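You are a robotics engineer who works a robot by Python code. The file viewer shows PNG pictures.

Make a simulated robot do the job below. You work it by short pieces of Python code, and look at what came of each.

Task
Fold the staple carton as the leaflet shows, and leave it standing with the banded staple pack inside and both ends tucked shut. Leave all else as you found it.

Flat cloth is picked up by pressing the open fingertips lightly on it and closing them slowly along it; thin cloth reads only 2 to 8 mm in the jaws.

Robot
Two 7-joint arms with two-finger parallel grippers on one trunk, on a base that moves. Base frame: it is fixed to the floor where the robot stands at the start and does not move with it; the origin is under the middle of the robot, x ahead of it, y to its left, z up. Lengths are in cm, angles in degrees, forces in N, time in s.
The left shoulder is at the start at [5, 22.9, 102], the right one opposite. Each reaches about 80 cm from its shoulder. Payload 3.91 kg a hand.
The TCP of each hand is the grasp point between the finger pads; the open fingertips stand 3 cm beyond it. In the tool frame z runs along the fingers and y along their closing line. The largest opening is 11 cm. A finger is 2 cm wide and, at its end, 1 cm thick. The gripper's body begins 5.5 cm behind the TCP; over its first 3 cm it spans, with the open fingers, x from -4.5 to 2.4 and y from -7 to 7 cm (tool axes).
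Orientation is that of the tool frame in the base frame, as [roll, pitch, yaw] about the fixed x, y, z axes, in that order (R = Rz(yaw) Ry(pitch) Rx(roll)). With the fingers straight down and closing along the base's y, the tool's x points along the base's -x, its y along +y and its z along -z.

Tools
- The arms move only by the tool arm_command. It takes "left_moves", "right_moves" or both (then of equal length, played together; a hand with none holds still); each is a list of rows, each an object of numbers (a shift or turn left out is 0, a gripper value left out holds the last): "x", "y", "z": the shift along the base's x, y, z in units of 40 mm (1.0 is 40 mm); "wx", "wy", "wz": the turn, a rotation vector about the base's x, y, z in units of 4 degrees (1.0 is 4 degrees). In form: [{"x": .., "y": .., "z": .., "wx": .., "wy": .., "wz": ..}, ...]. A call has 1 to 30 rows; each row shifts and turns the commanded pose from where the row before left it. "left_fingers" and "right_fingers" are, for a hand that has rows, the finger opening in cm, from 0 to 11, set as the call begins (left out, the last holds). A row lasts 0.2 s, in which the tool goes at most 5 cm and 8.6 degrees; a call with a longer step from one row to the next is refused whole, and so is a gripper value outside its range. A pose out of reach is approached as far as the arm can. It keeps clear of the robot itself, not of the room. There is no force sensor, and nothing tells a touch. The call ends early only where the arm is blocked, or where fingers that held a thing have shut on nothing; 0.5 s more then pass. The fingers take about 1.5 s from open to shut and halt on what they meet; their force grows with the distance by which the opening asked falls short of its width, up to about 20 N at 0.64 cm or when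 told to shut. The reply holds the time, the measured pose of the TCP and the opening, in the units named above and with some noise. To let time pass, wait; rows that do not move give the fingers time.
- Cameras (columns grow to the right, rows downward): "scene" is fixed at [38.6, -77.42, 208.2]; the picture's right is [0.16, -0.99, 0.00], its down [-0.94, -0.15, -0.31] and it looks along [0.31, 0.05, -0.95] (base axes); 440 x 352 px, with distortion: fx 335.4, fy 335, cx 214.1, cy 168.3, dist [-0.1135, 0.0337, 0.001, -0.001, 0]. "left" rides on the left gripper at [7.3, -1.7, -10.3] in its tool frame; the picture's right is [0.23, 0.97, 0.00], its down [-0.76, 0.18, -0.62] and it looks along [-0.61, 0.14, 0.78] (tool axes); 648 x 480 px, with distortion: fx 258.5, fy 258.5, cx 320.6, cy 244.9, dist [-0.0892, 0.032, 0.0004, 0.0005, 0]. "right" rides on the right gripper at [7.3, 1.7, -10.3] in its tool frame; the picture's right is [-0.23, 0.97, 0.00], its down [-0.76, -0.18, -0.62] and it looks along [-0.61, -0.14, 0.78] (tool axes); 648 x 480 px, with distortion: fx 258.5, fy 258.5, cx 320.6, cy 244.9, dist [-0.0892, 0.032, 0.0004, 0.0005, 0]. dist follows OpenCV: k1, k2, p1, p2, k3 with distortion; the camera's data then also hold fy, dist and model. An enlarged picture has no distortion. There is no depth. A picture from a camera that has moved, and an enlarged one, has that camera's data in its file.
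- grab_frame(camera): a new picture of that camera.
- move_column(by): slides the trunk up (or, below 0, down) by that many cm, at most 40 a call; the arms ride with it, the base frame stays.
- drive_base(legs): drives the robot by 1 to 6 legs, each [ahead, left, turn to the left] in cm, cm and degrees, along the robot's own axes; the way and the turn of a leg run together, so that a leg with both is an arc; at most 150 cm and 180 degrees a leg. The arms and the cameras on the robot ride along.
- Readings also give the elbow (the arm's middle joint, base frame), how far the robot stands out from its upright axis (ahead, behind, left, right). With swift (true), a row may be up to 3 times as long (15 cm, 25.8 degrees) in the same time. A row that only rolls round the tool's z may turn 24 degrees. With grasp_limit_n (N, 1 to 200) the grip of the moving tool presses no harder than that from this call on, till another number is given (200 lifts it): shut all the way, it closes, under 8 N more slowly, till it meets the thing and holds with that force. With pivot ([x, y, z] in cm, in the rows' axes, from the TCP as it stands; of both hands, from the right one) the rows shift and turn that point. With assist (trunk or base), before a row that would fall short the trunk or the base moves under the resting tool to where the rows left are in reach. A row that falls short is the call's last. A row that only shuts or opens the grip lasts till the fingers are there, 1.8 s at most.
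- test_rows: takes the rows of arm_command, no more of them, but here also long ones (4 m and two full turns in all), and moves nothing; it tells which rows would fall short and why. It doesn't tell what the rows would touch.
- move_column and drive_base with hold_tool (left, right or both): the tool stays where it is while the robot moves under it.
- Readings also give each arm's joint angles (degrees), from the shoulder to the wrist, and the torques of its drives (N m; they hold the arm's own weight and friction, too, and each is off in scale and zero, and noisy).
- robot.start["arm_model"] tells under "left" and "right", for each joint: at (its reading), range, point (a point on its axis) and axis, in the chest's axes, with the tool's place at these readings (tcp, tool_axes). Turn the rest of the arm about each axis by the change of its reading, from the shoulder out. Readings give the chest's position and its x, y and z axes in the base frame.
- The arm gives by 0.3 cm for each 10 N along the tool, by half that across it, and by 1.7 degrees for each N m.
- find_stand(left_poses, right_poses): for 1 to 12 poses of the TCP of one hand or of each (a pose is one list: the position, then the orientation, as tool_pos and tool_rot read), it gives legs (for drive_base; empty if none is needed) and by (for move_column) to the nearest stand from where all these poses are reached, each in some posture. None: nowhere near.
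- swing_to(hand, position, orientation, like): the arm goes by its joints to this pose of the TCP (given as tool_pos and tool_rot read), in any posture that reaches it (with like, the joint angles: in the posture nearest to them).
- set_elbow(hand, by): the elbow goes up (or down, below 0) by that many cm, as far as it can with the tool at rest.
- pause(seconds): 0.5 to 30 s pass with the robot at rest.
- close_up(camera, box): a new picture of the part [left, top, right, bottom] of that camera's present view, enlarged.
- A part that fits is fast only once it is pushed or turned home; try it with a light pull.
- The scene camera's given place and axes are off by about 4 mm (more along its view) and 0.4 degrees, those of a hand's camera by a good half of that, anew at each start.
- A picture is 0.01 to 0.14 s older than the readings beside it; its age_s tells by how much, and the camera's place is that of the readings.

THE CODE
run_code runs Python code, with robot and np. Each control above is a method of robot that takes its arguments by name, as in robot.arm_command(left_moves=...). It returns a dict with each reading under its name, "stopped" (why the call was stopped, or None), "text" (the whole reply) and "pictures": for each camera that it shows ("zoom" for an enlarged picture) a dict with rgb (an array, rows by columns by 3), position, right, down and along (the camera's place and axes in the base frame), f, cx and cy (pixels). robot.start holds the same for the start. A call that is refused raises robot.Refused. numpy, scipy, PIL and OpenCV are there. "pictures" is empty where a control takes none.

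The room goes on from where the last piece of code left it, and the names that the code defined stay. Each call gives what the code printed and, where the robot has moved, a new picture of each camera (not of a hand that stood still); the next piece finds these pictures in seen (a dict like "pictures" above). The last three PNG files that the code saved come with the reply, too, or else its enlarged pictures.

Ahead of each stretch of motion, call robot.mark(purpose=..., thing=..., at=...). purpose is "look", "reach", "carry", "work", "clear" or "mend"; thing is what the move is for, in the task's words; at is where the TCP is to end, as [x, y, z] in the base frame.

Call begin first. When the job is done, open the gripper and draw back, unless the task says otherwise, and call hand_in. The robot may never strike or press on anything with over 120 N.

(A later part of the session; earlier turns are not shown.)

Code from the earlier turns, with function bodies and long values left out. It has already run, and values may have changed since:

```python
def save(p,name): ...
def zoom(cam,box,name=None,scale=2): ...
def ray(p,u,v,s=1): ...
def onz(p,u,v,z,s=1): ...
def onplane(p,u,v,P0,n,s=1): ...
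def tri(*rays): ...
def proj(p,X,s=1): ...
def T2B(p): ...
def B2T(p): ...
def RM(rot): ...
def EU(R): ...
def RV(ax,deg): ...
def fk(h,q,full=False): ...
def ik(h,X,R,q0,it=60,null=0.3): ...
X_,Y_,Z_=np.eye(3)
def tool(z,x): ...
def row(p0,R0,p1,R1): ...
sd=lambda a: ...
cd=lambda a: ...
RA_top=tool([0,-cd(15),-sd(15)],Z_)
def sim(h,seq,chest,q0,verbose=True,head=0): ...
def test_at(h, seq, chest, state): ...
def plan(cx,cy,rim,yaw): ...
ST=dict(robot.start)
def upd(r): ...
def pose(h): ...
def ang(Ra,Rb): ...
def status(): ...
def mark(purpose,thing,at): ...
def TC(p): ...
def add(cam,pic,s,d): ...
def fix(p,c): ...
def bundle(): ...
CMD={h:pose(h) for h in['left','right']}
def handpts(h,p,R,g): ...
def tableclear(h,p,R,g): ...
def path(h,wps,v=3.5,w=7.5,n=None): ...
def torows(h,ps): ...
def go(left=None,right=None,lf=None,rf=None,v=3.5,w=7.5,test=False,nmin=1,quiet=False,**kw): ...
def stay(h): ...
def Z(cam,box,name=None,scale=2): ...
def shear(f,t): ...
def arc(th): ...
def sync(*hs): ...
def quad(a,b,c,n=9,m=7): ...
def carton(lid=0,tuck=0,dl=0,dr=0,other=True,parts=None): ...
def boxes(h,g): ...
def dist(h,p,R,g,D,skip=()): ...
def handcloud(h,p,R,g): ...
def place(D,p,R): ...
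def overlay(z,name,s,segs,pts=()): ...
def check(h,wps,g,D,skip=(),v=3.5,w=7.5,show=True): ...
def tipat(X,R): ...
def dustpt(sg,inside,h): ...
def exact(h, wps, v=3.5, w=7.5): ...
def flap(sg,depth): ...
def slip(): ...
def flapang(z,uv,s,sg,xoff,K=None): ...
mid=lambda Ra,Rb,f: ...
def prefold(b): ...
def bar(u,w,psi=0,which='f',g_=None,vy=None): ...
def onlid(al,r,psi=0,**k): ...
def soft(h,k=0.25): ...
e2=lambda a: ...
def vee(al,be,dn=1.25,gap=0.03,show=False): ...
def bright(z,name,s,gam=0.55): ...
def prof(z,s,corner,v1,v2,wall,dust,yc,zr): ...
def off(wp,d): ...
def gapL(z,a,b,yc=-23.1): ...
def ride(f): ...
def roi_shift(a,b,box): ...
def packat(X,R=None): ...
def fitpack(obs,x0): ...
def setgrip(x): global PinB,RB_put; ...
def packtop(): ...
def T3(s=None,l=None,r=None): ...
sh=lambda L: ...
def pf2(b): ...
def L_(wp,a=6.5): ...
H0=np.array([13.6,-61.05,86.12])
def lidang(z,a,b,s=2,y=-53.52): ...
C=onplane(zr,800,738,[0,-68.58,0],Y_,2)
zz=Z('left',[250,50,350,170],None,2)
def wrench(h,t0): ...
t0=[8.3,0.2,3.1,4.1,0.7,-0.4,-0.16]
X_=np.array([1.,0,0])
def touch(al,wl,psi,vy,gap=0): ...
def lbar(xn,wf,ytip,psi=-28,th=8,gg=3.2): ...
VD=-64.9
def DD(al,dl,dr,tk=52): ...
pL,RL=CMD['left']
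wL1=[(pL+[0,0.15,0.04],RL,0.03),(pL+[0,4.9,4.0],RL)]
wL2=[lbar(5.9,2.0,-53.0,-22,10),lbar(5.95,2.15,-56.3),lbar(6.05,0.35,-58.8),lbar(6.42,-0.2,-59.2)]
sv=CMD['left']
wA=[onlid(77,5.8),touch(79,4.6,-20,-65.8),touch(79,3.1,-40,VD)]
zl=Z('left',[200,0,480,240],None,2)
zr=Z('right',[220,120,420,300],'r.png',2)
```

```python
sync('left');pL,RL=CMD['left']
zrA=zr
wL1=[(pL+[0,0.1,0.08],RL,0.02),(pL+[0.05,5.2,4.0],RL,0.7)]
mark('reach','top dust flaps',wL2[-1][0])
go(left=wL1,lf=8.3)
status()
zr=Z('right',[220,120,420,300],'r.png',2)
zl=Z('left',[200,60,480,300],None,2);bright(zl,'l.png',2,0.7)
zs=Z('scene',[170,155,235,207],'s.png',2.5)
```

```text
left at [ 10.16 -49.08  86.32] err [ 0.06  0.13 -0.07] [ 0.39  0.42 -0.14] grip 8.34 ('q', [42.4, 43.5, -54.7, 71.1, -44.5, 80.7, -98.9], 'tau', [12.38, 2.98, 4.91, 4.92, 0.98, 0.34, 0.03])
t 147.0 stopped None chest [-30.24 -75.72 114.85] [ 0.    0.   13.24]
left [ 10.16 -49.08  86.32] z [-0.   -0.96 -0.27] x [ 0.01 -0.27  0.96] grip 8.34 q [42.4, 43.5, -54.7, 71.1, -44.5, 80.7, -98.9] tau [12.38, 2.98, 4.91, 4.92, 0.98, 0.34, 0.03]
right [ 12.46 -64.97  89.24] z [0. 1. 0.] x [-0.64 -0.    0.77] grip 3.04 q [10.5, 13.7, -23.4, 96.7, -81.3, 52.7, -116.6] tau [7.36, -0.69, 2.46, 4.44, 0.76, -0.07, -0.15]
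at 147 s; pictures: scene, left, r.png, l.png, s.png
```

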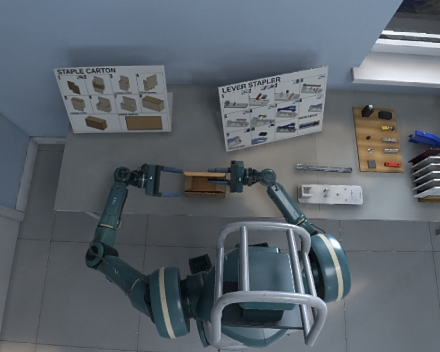

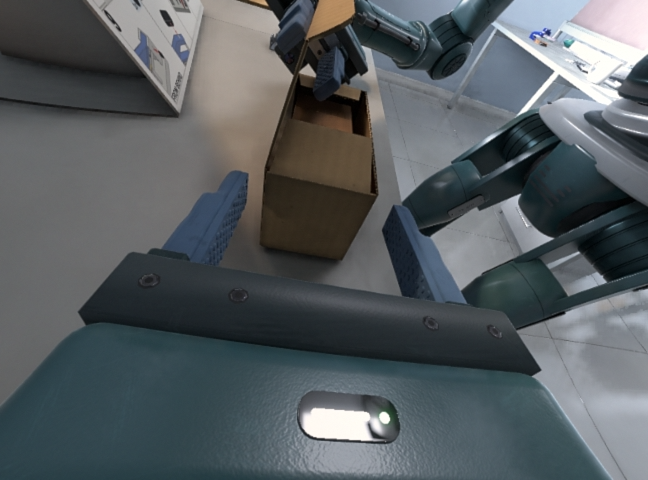

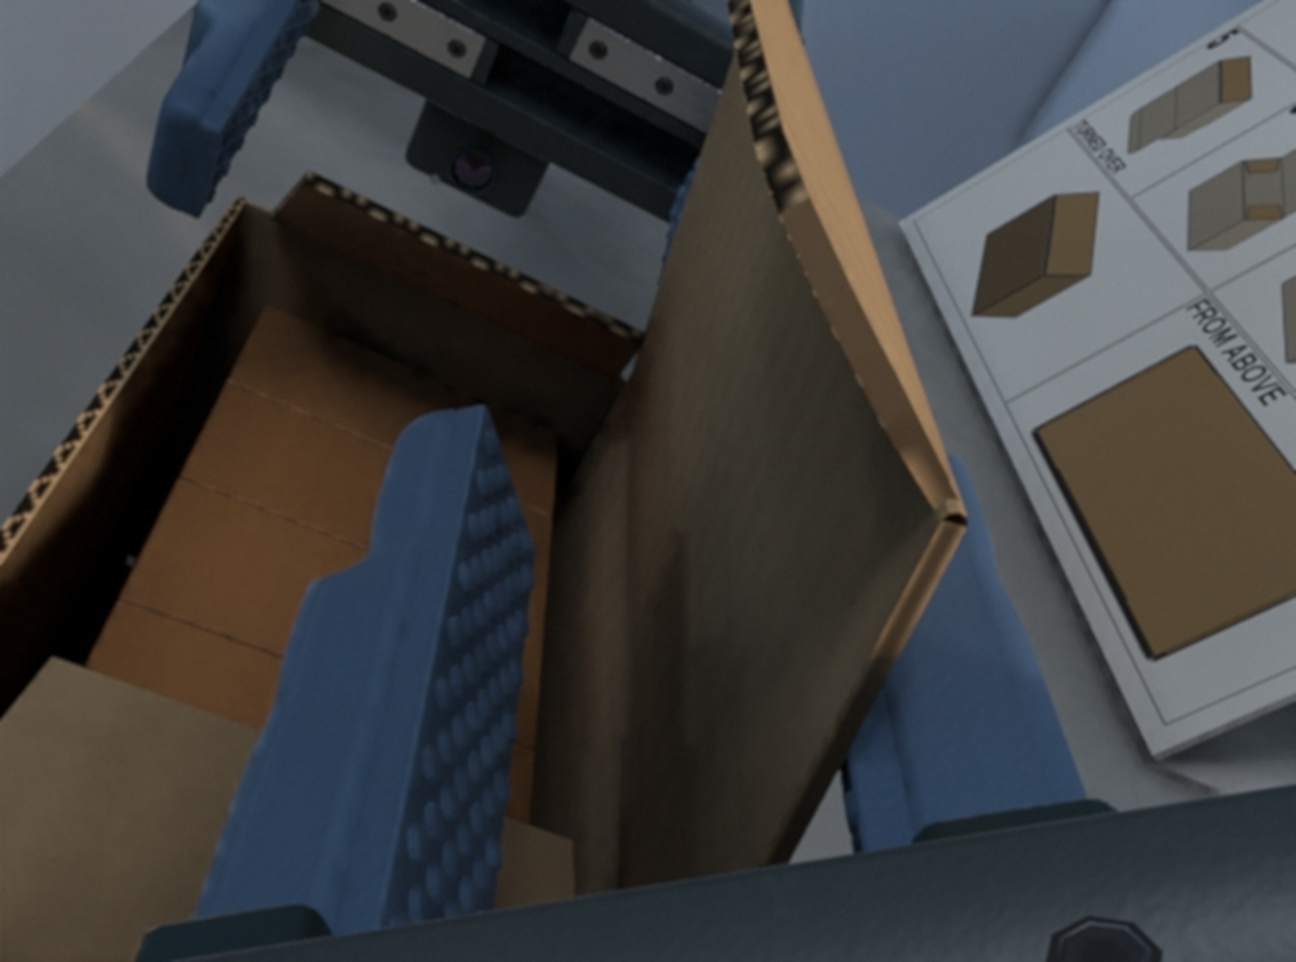

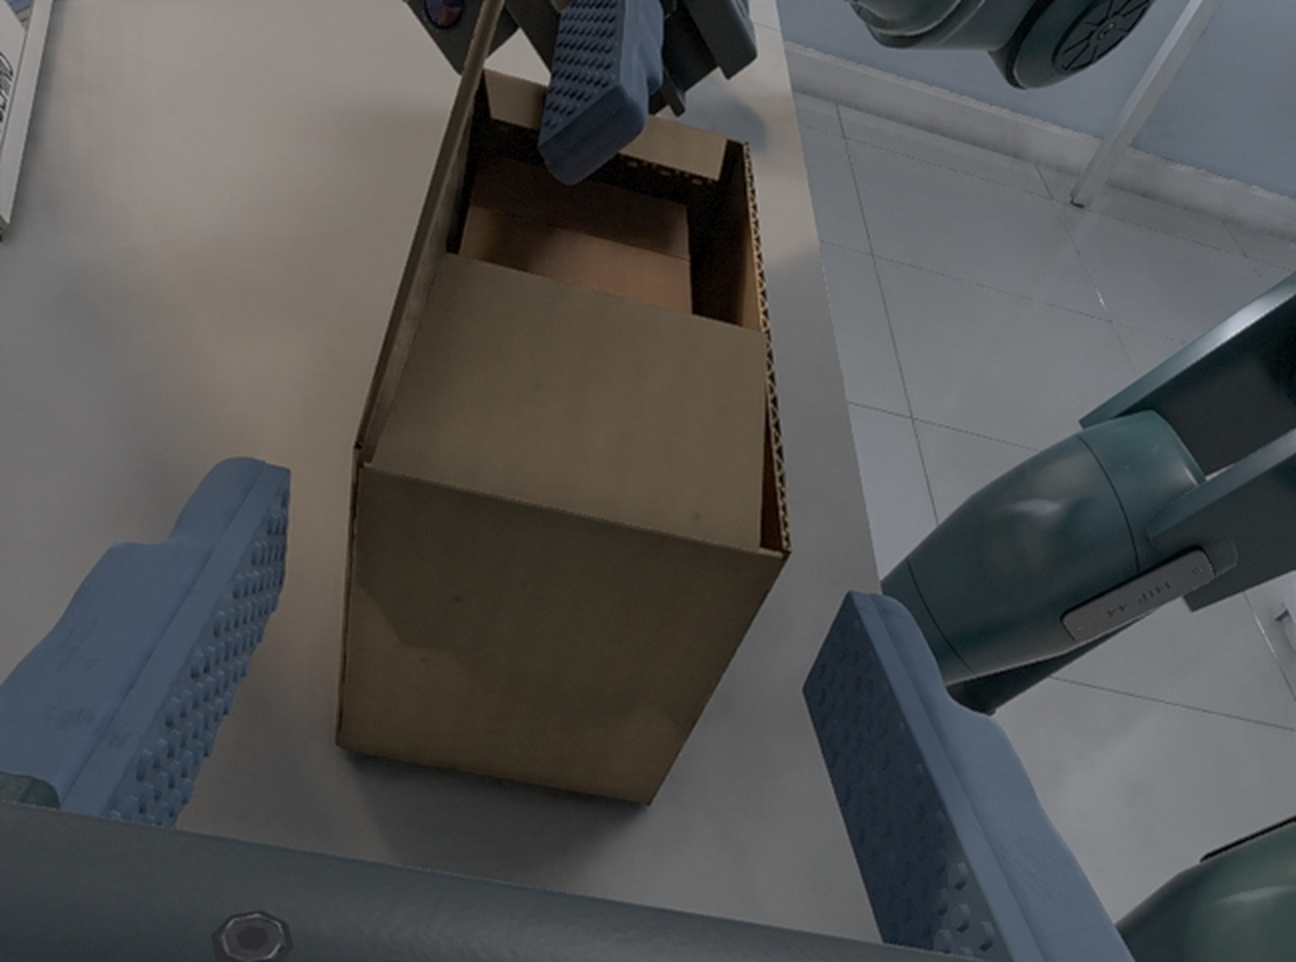

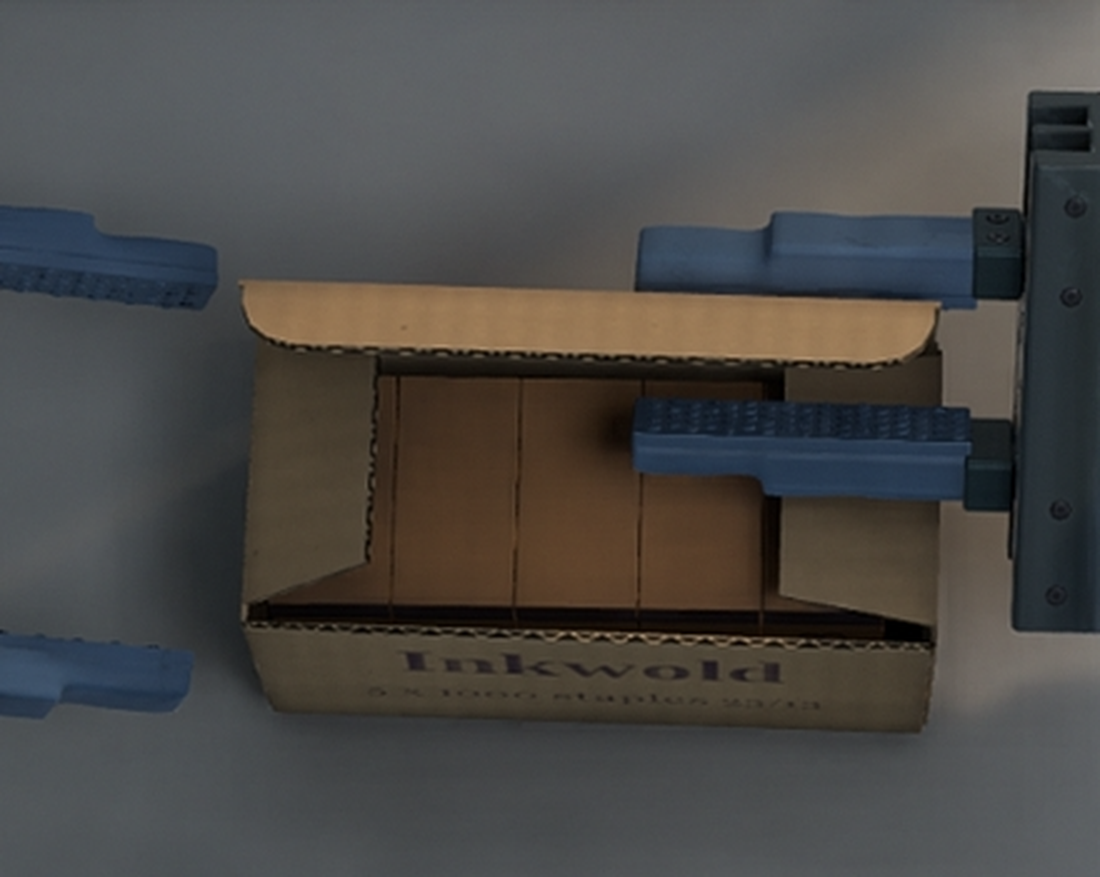

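```python
print('near top corner',onplane(zl,790,552,[0,-53.35,0],Y_,2),'far',onplane(zl,356,445,[0,-53.45,0],Y_,2),'bottom far',onplane(zl,337,745,[0,-53.35,0],Y_,2),'bottom near',onplane(zl,652,803,[0,-53.35,0],Y_,2))
zlB=zl;zsB=zs
soft('left',0.7)
wL2=[lbar(5.9,2.0,-52.8,-22,10),lbar(5.95,2.15,-56.3),lbar(6.0,0.45,-58.7)+(0.6,),lbar(6.4,-0.15,-59.1)+(0.3,)]
print(check('left',wL2,3.2,DD(80,90,88),v=1.5))
go(left=exact('left',wL2,v=2),lf=3.2,v=2)
status();print(B2T(ST['left_elbow']))
zr=Z('right',[200,120,400,300],'r.png',2)
zl=Z('left',[200,20,480,260],None,2);bright(zl,'l.png',2,0.7)
zs=Z('scene',[170,155,235,207],'s.png',2.5)
```

```text
near top corner [  6.62 -53.35  85.93] far [ 13.66 -53.45  86.03] bottom far [ 13.61 -53.35  78.2 ] bottom near [  6.57 -53.35  78.15]
[1.19, 1.12, 1.32, 1.18, 1.08, 0.9, 0.66, 0.62, 0.62, 0.41, 0.2] (0.2, 'fing+', 'tuckwall') other hand (2.66, 'tip-', 'righttip-')
(0.2, 2.66)
left at [  7.43 -56.18  86.41] err [ 0.09 -0.03 -0.11] [0.43 0.67 0.05] grip 3.22 ('q', [31.9, 40.7, -48.8, 83.1, -45.9, 72.8, -123.5], 'tau', [10.98, 2.87, 4.5, 5.45, 0.86, 0.25, -0.01])
t 149.5 stopped None chest [-30.24 -75.72 114.85] [ 0.    0.   13.24]
left [  7.43 -56.18  86.41] z [-0.   -0.99 -0.15] x [-0.46 -0.13  0.88] grip 3.22 q [31.9, 40.7, -48.8, 83.1, -45.9, 72.8, -123.5] tau [10.98, 2.87, 4.5, 5.45, 0.86, 0.25, -0.01]
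right [ 12.46 -64.96  89.24] z [0. 1. 0.] x [-0.64 -0.    0.77] grip 3.04 q [10.5, 13.6, -23.4, 96.7, -81.2, 52.7, -116.6] tau [7.52, -0.39, 2.24, 4.58, 0.71, 0.03, -0.1]
[-21.28 -31.04  94.8 ]
at 150 s; pictures: scene, left, r.png, l.png, s.png
```

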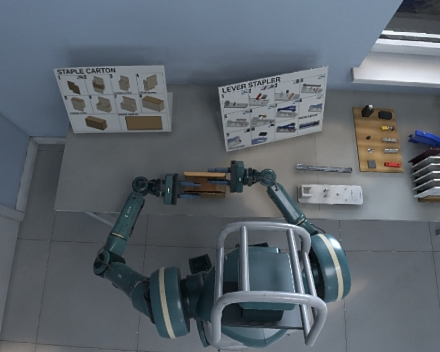

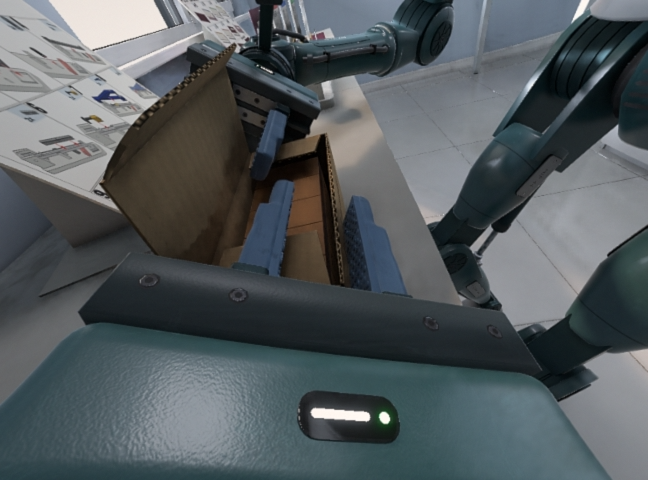

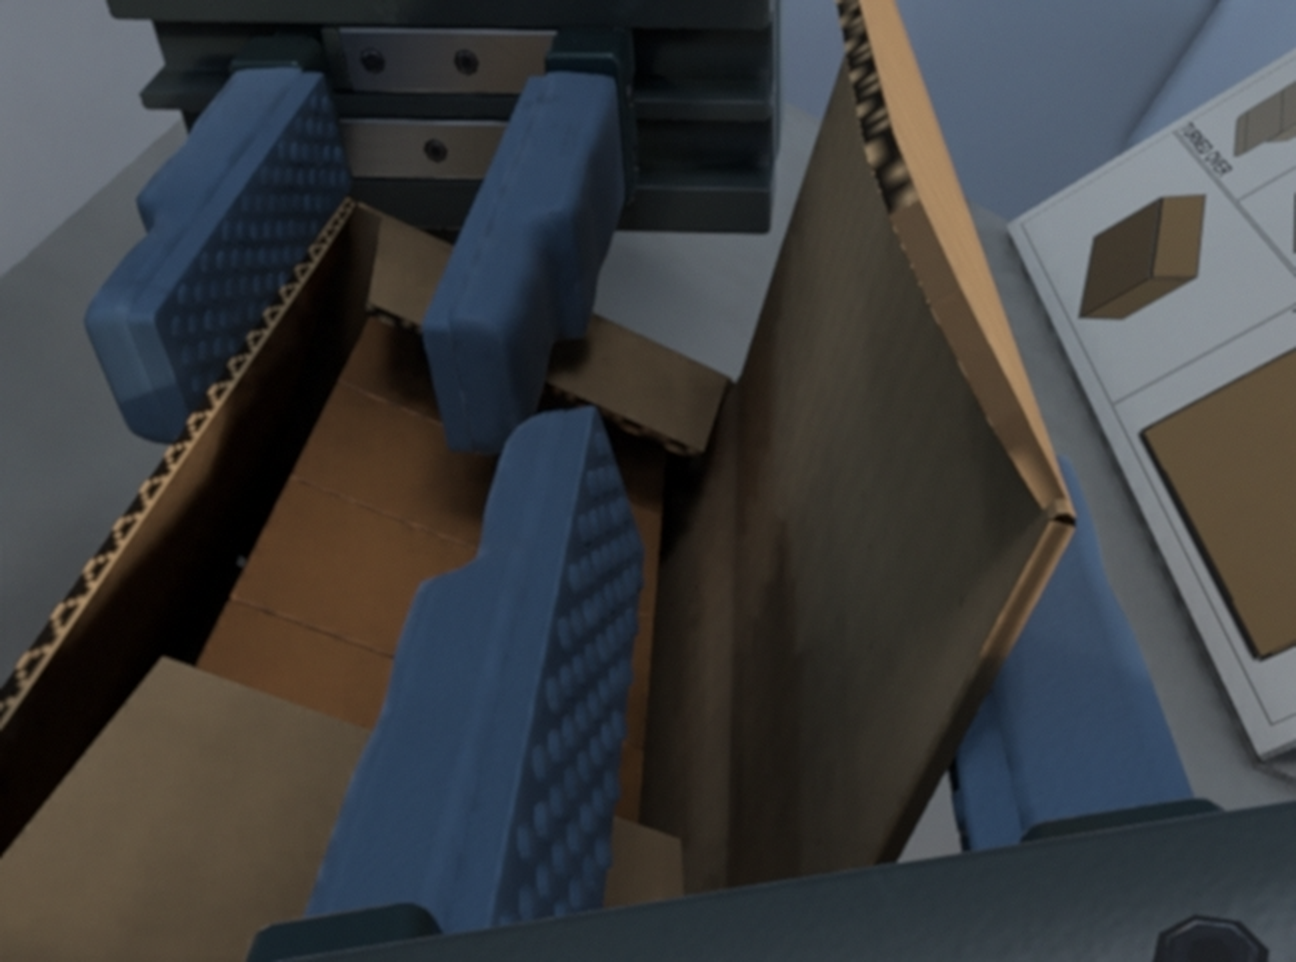

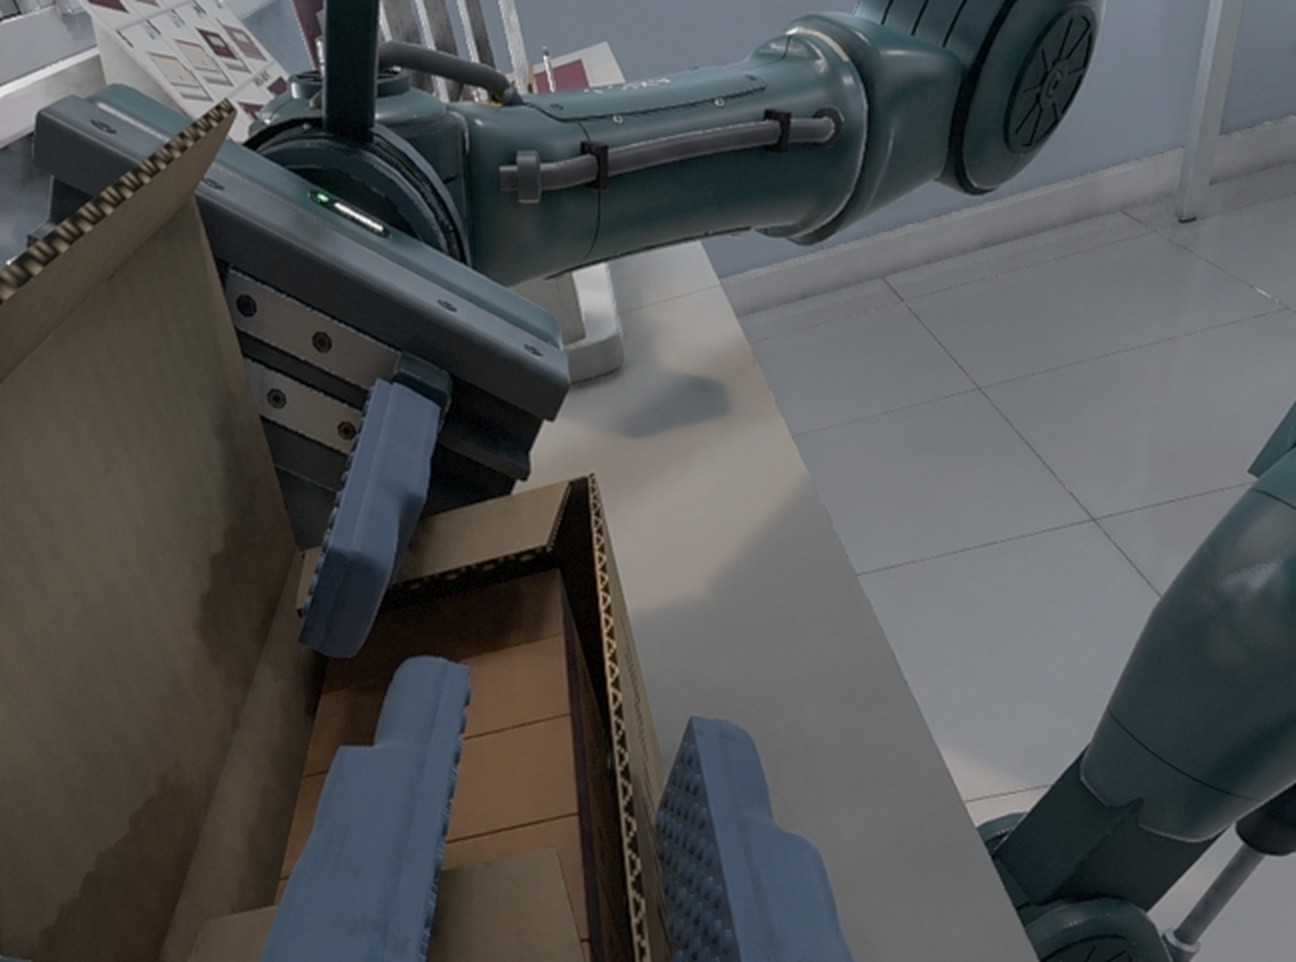

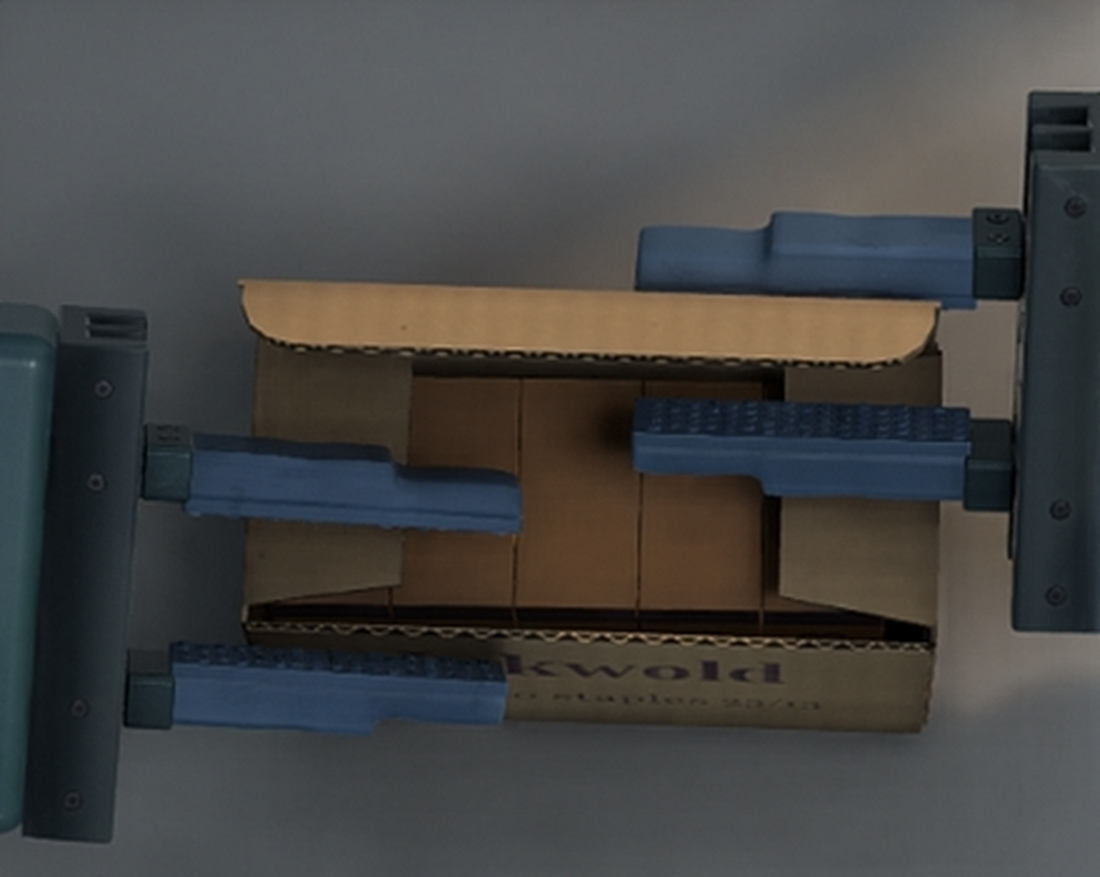

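```python
CMD['right']=(CMD['right'][0]+[0.12,-0.05,0.18],CMD['right'][1])
seq=[(65,touch(65,3.25,-40,VD)),(52,touch(52,3.25,-40,VD)),(48,onlid(48,5.1,-24,vy=VD-0.3)),(44,onlid(44,5.9,-8,vy=VD-0.6))]
for al,wp in seq: print(al,dist('right',*wp,3.0,{k:v for k,v in DD(al,88,88).items() if k!='lid'},()),dist('left',*pose('left'),3.2,{k:v for k,v in DD(al,88,88).items() if k in('lid','tuck')},()))
mark('work','top lid',seq[-1][1][0])
go(right=[s[1] for s in seq[:2]],v=0.7)
status();wrench('right',t0)
zr=Z('right',[200,120,400,300],'r.png',2)
zl=Z('left',[150,20,470,300],None,2);bright(zl,'l.png',2,0.6)
zs=Z('scene',[170,155,235,207],'s.png',2.5)
```

```text
65 (0.41, 'fing-', 'dustR') (1.77, 'carr-', 'lid')
52 (0.39, 'fing-', 'dustR') (1.07, 'carr-', 'lid')
48 (0.61, 'tip+', 'tuck') (0.84, 'fing-', 'lid')
44 (0.42, 'tip-', 'tuck') (0.5, 'fing-', 'lid')
right at [  9.41 -64.87  89.15] err [-0.06  0.03 -0.02] [ 0.13  0.   -0.15] grip 3.02 ('q', [5.7, 14.0, -23.9, 102.4, -84.1, 51.0, -115.1], 'tau', [5.56, -0.37, 1.57, 4.76, 0.73, 0.22, -0.12])
t 150.9 stopped None chest [-30.24 -75.73 114.85] [ 0.01  0.   13.24]
left [  7.43 -56.18  86.41] z [-0.   -0.99 -0.15] x [-0.46 -0.13  0.88] grip 3.27 q [32.0, 40.7, -48.8, 83.1, -45.9, 72.7, -123.5] tau [10.91, 3.04, 5.04, 5.31, 0.94, 0.13, 0.0]
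right [  9.41 -64.87  89.15] z [0. 1. 0.] x [-0.64 -0.    0.77] grip 3.02 q [5.7, 14.0, -23.9, 102.4, -84.1, 51.0, -115.1] tau [5.56, -0.37, 1.57, 4.76, 0.73, 0.22, -0.12]
force by hand (T) [-6.21 -1.37 -0.78] resid [-0.81 -0.58  0.49  0.21 -0.09 -0.56  0.04]
at 151 s; pictures: scene, right, r.png, l.png, s.png
```

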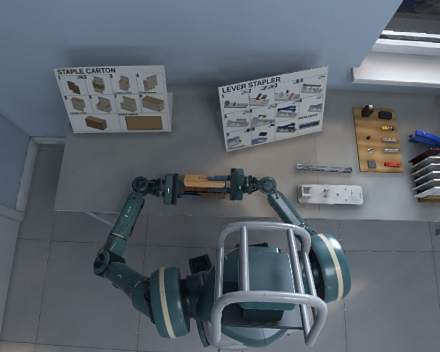

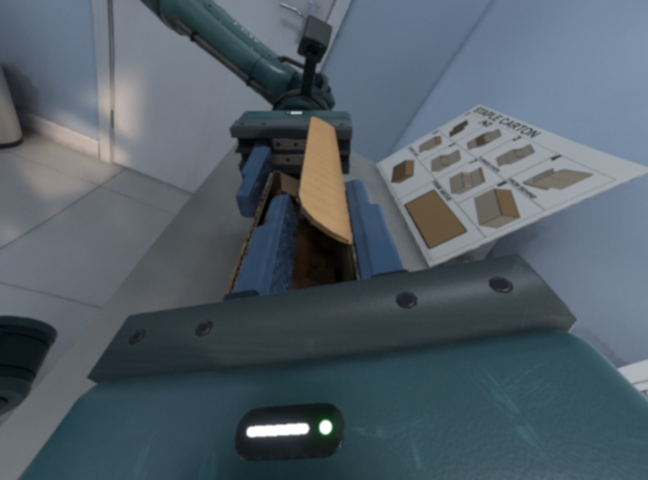

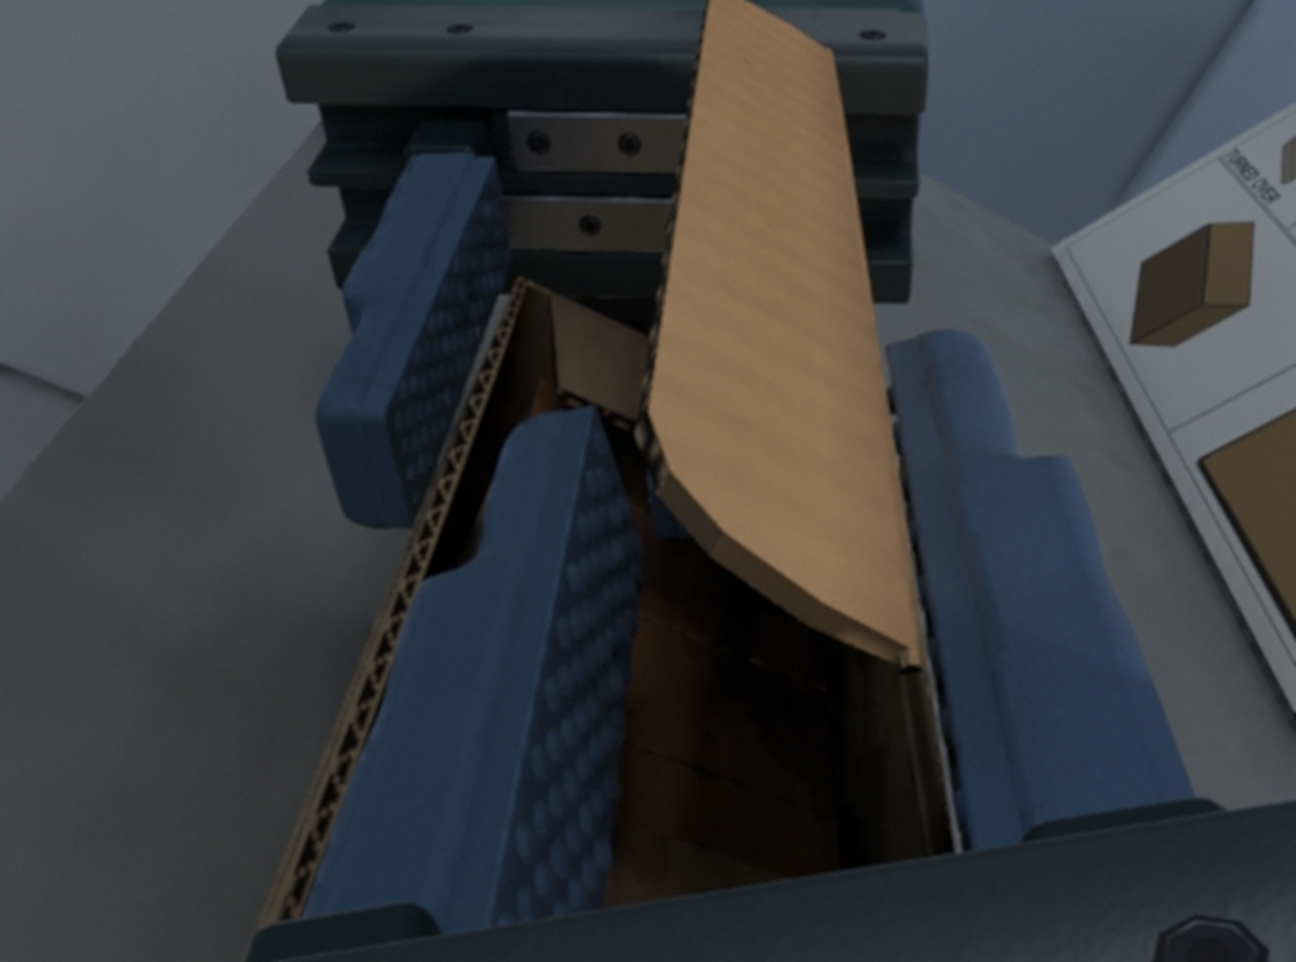

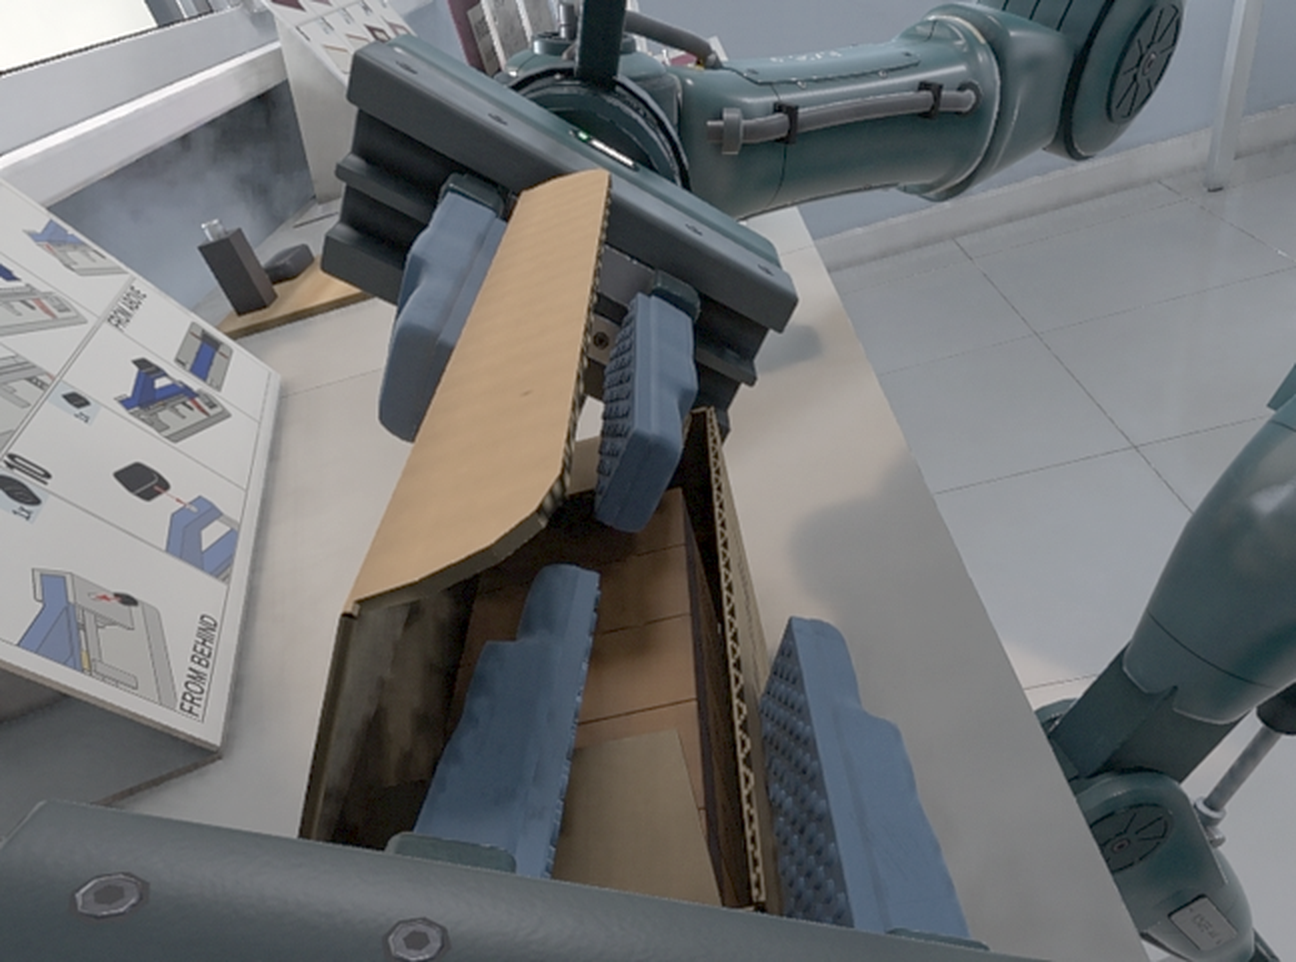

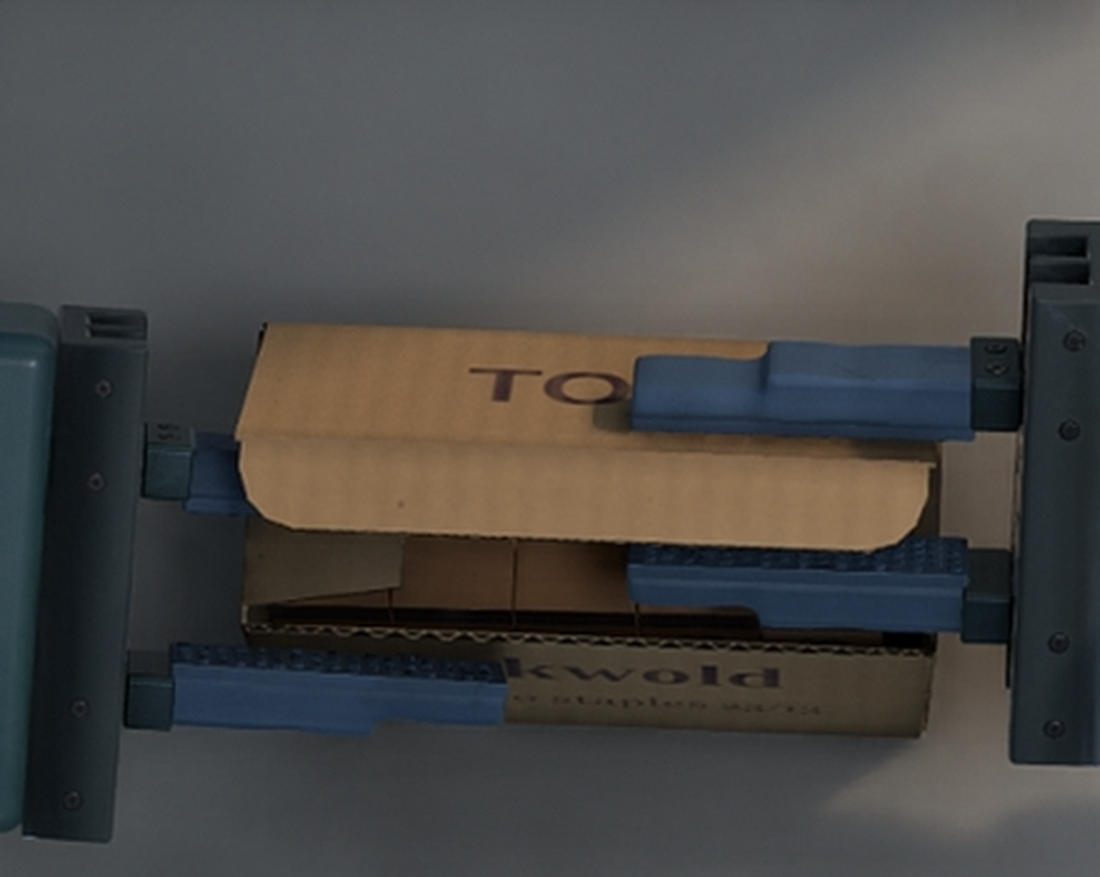

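```python
H0=np.array([13.52,-61.05,86.12])
go(right=[onlid(48.5,5.1,-24,vy=VD),onlid(45,5.9,-8,vy=VD)],v=0.8)
zr0=Z('right',[200,120,400,300],None,2)
soft('left',0.5);pL,RL=CMD['left']
GA=np.array([10.05,-56.3,82.3])
mark('reach','staple carton',GA)
wD=[(pL+[-0.25,1.0,0.3],RL,0.4),(pL+[-0.25,6.0,1.1],RL),(pL+[0.1,7.1,0.9],mid(RL,RA_top,0.12))]
go(left=wD,v=2)
status()
zr=Z('right',[200,120,400,300],'r.png',2)
zl=Z('left',[200,40,480,280],None,2);bright(zl,'l.png',2,0.6)
zs=Z('scene',[170,155,235,207],'s.png',2.5)
```

```text
right at [  7.67 -64.82  91.09] err [-0.12  0.08 -0.05] [-0.1  -0.2  -0.31] grip 3.03 ('q', [5.1, 16.8, -26.4, 108.5, -86.3, 47.7, -77.9], 'tau', [5.13, -0.99, 2.06, 4.29, 0.83, 0.22, -0.08])
left at [  7.58 -49.04  87.42] err [0.11 0.02 0.06] [0.39 0.46 0.07] grip 3.25 ('q', [34.9, 45.6, -47.7, 76.2, -41.7, 81.9, -123.7], 'tau', [10.62, 4.58, 5.05, 5.46, 1.05, 0.39, -0.03])
t 153.7 stopped None chest [-30.24 -75.73 114.85] [ 0.01  0.   13.24]
left [  7.58 -49.04  87.42] z [ 0.   -0.99 -0.16] x [-0.41 -0.15  0.9 ] grip 3.25 q [34.9, 45.6, -47.7, 76.2, -41.7, 81.9, -123.7] tau [10.62, 4.58, 5.05, 5.46, 1.05, 0.39, -0.03]
right [  7.66 -64.85  91.12] z [ 0.  1. -0.] x [-0.14  0.    0.99] grip 3.02 q [5.1, 16.8, -26.3, 108.5, -86.1, 47.8, -78.0] tau [6.09, -0.83, 2.08, 4.06, 0.61, -0.03, -0.09]
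at 154 s; pictures: scene, right, left, r.png, l.png, s.png
```

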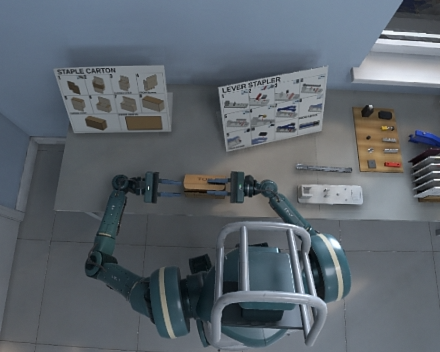

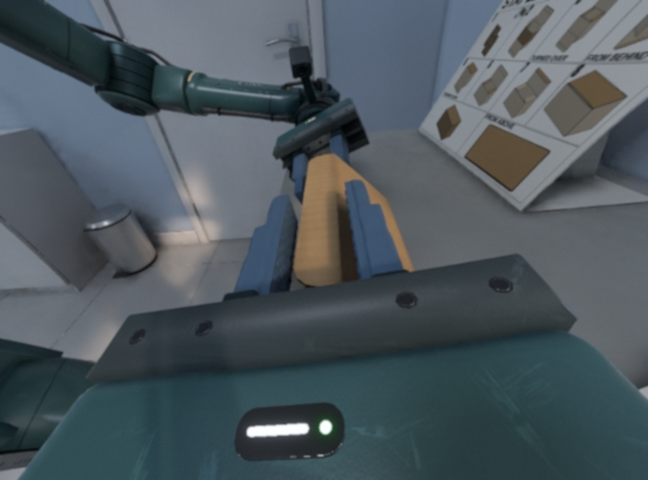

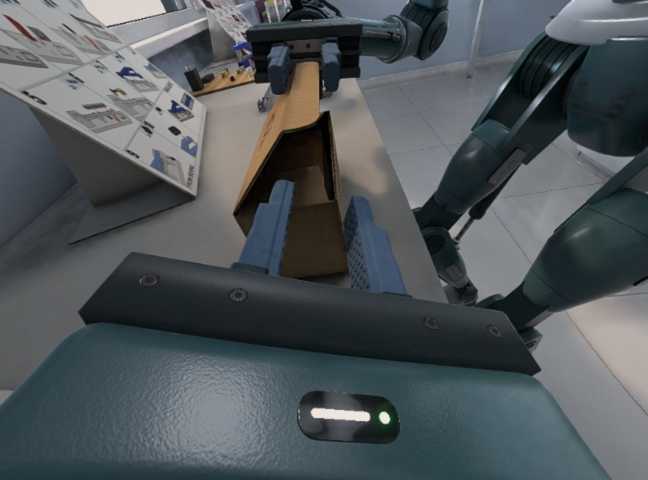

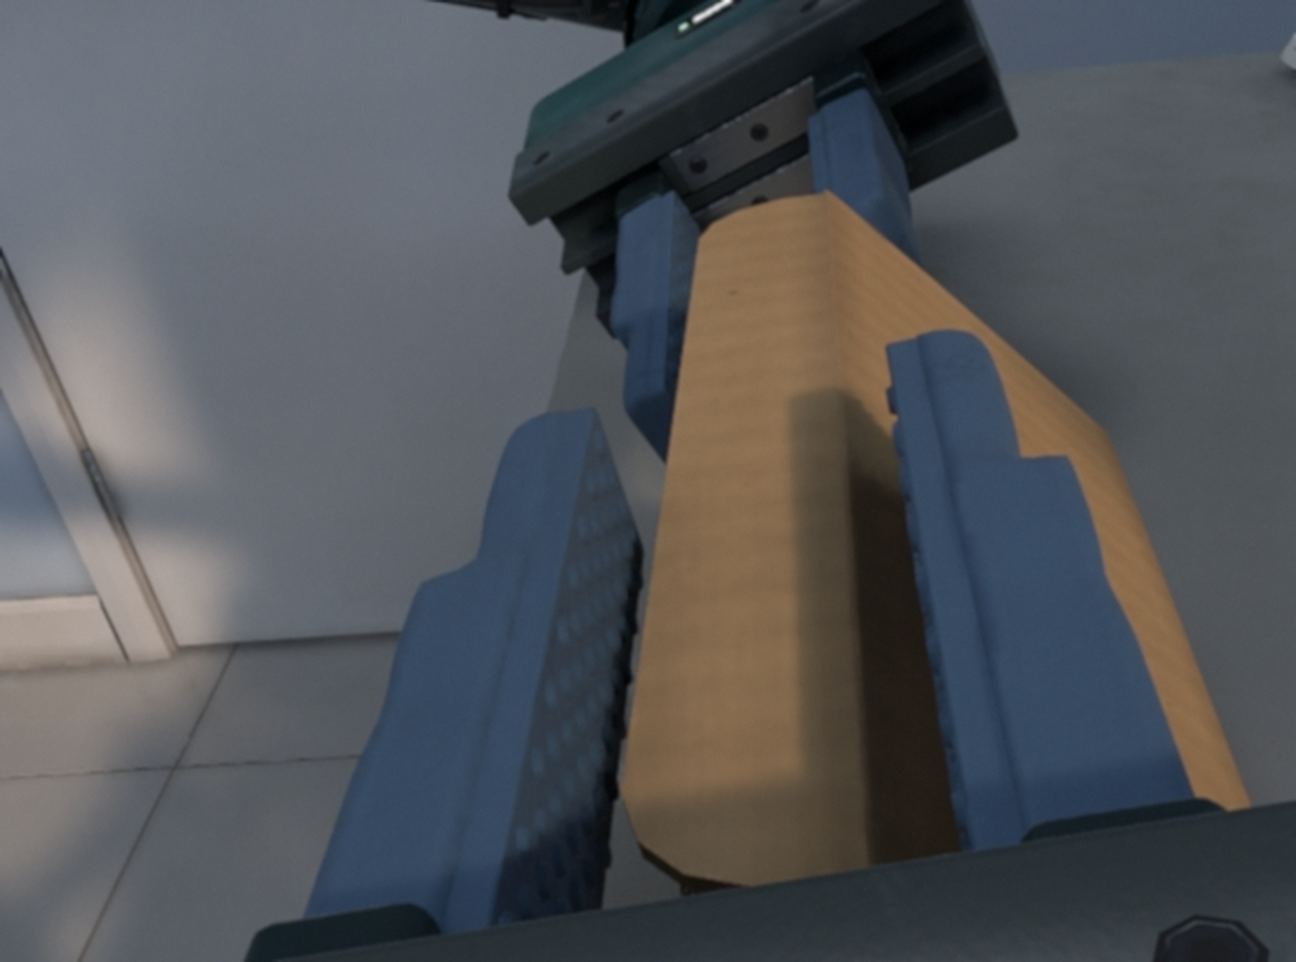

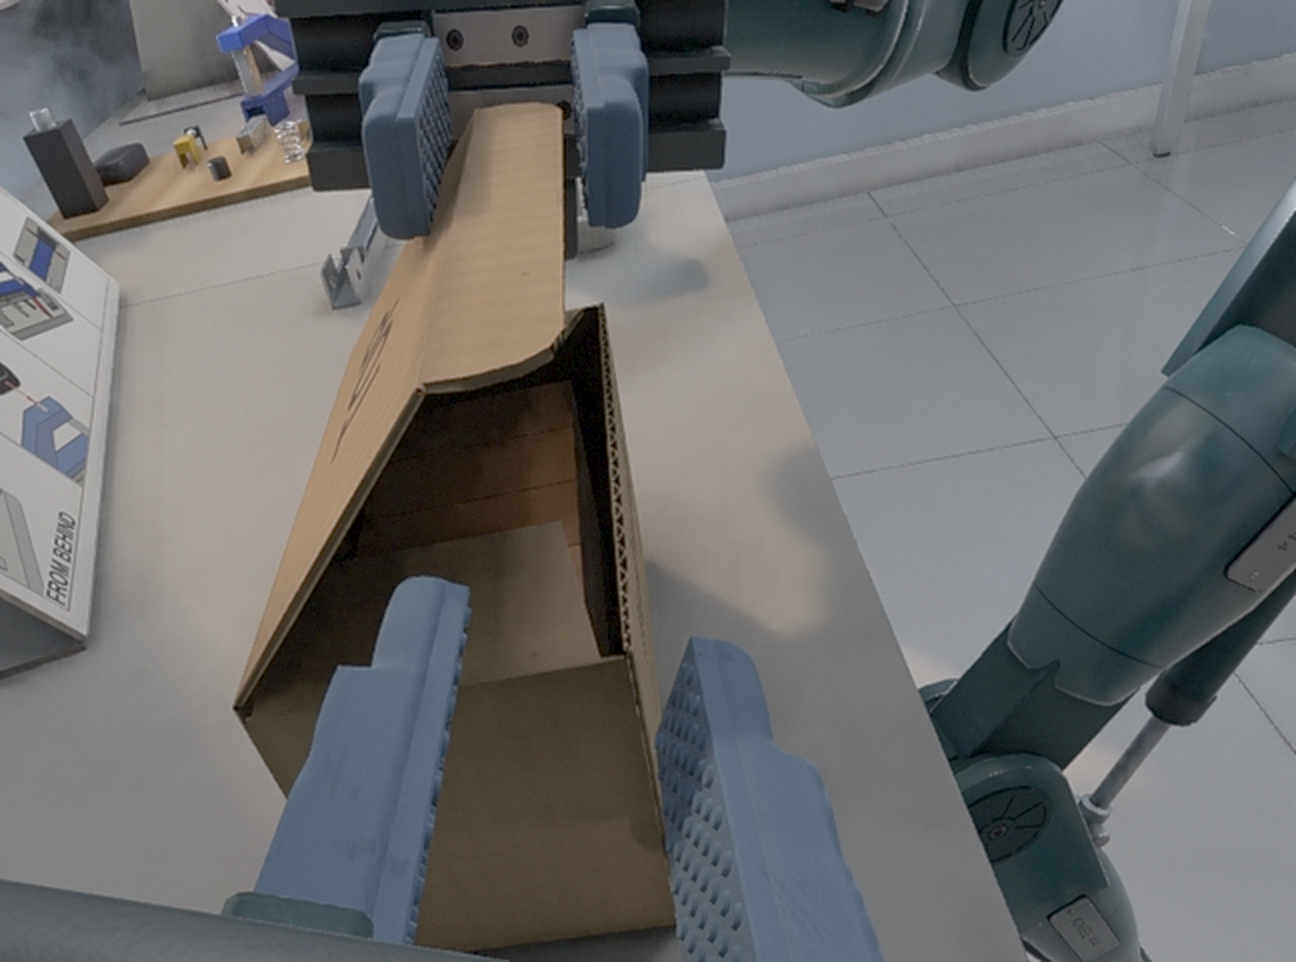

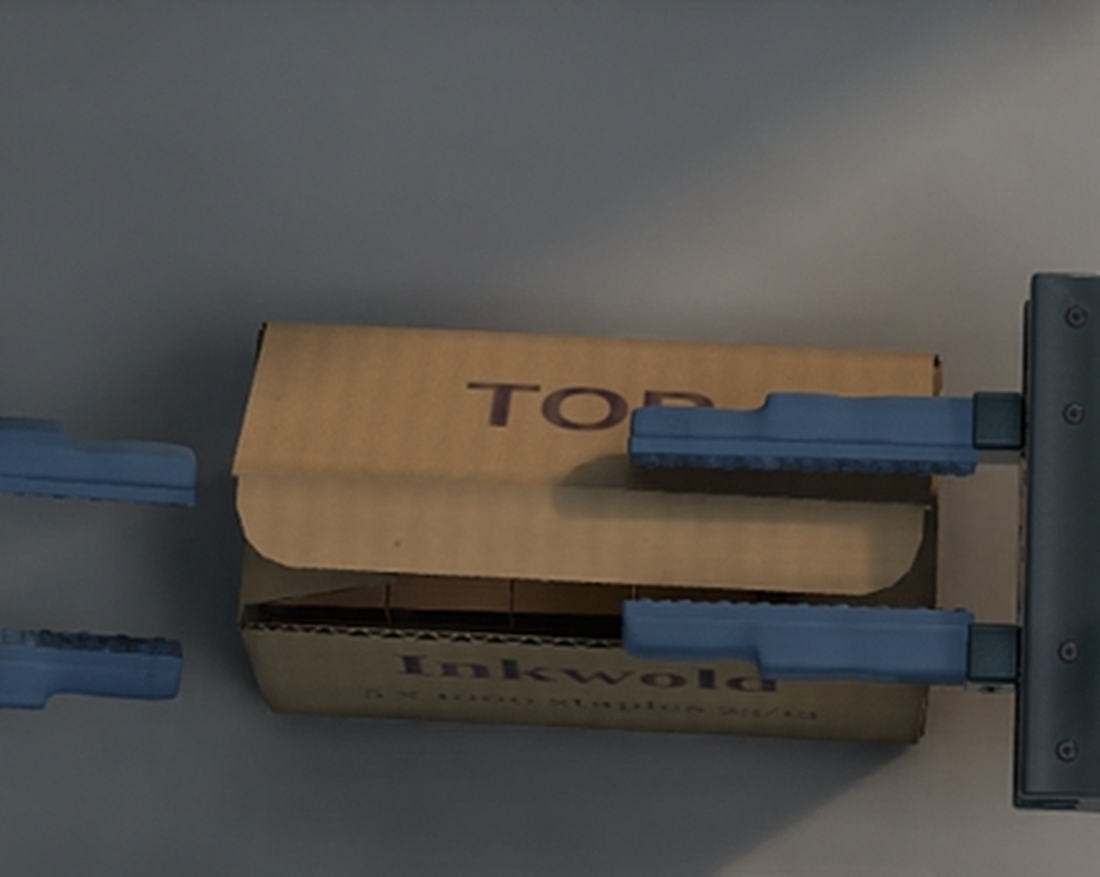

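```python
soft('left',0.6)
GA=np.array([10.03,-55.8,82.6])
RAg=RV(Y_,-0.4)@RA_top
wG=[(np.array([10.0,-49.3,84.6]),RAg,0.7),(GA,RAg,0.7)]
print(check('left',wG,8.6,DD(45,80,80)))
go(left=exact('left',wG),lf=8.6)
zs0=Z('scene',[170,155,235,207],None,2.5)
go(left=stay('left'),lf=0)
status()
zr=Z('right',[200,120,400,300],'r.png',2)
zl=Z('left',[200,40,480,280],None,2);bright(zl,'l.png',2,0.6)
zs=Z('scene',[170,155,235,207],'s.png',2.5)
```

```text
[1.1, 1.01, 0.96, 0.95, 1.21, 0.79, 0.79, 0.78] (0.78, 'tip+', 'tuckwall') other hand (7.58, 'tip+', 'righttip-')
(0.78, 7.58)
left at [  9.94 -55.94  82.54] err [-0.09 -0.14 -0.06] [0.6  0.29 0.09] grip 8.64 ('q', [38.4, 37.6, -56.7, 74.2, -48.9, 71.6, -99.0], 'tau', [11.23, 2.77, 4.71, 5.72, 0.92, 0.3, 0.04])
left at [  9.86 -55.89  82.45] err [-0.17 -0.09 -0.15] [ 0.6   0.35 -0.1 ] grip 7.17 ('q', [38.5, 37.6, -56.8, 74.0, -48.9, 71.9, -99.1], 'tau', [11.94, 1.73, 4.72, 5.28, 0.96, 0.31, 0.03])
t 156.7 stopped None chest [-30.24 -75.73 114.85] [ 0.01  0.   13.24]
left [  9.86 -55.89  82.45] z [-0.   -0.96 -0.27] x [-0.   -0.27  0.96] grip 7.17 q [38.5, 37.6, -56.8, 74.0, -48.9, 71.9, -99.1] tau [11.94, 1.73, 4.72, 5.28, 0.96, 0.31, 0.03]
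right [  7.81 -64.87  91.16] z [ 0.  1. -0.] x [-0.15  0.    0.99] grip 3.03 q [5.1, 16.8, -26.2, 108.5, -86.1, 47.8, -78.0] tau [5.69, 0.04, 1.92, 4.27, 0.63, -0.01, -0.08]
at 157 s; pictures: scene, left, r.png, l.png, s.png
```

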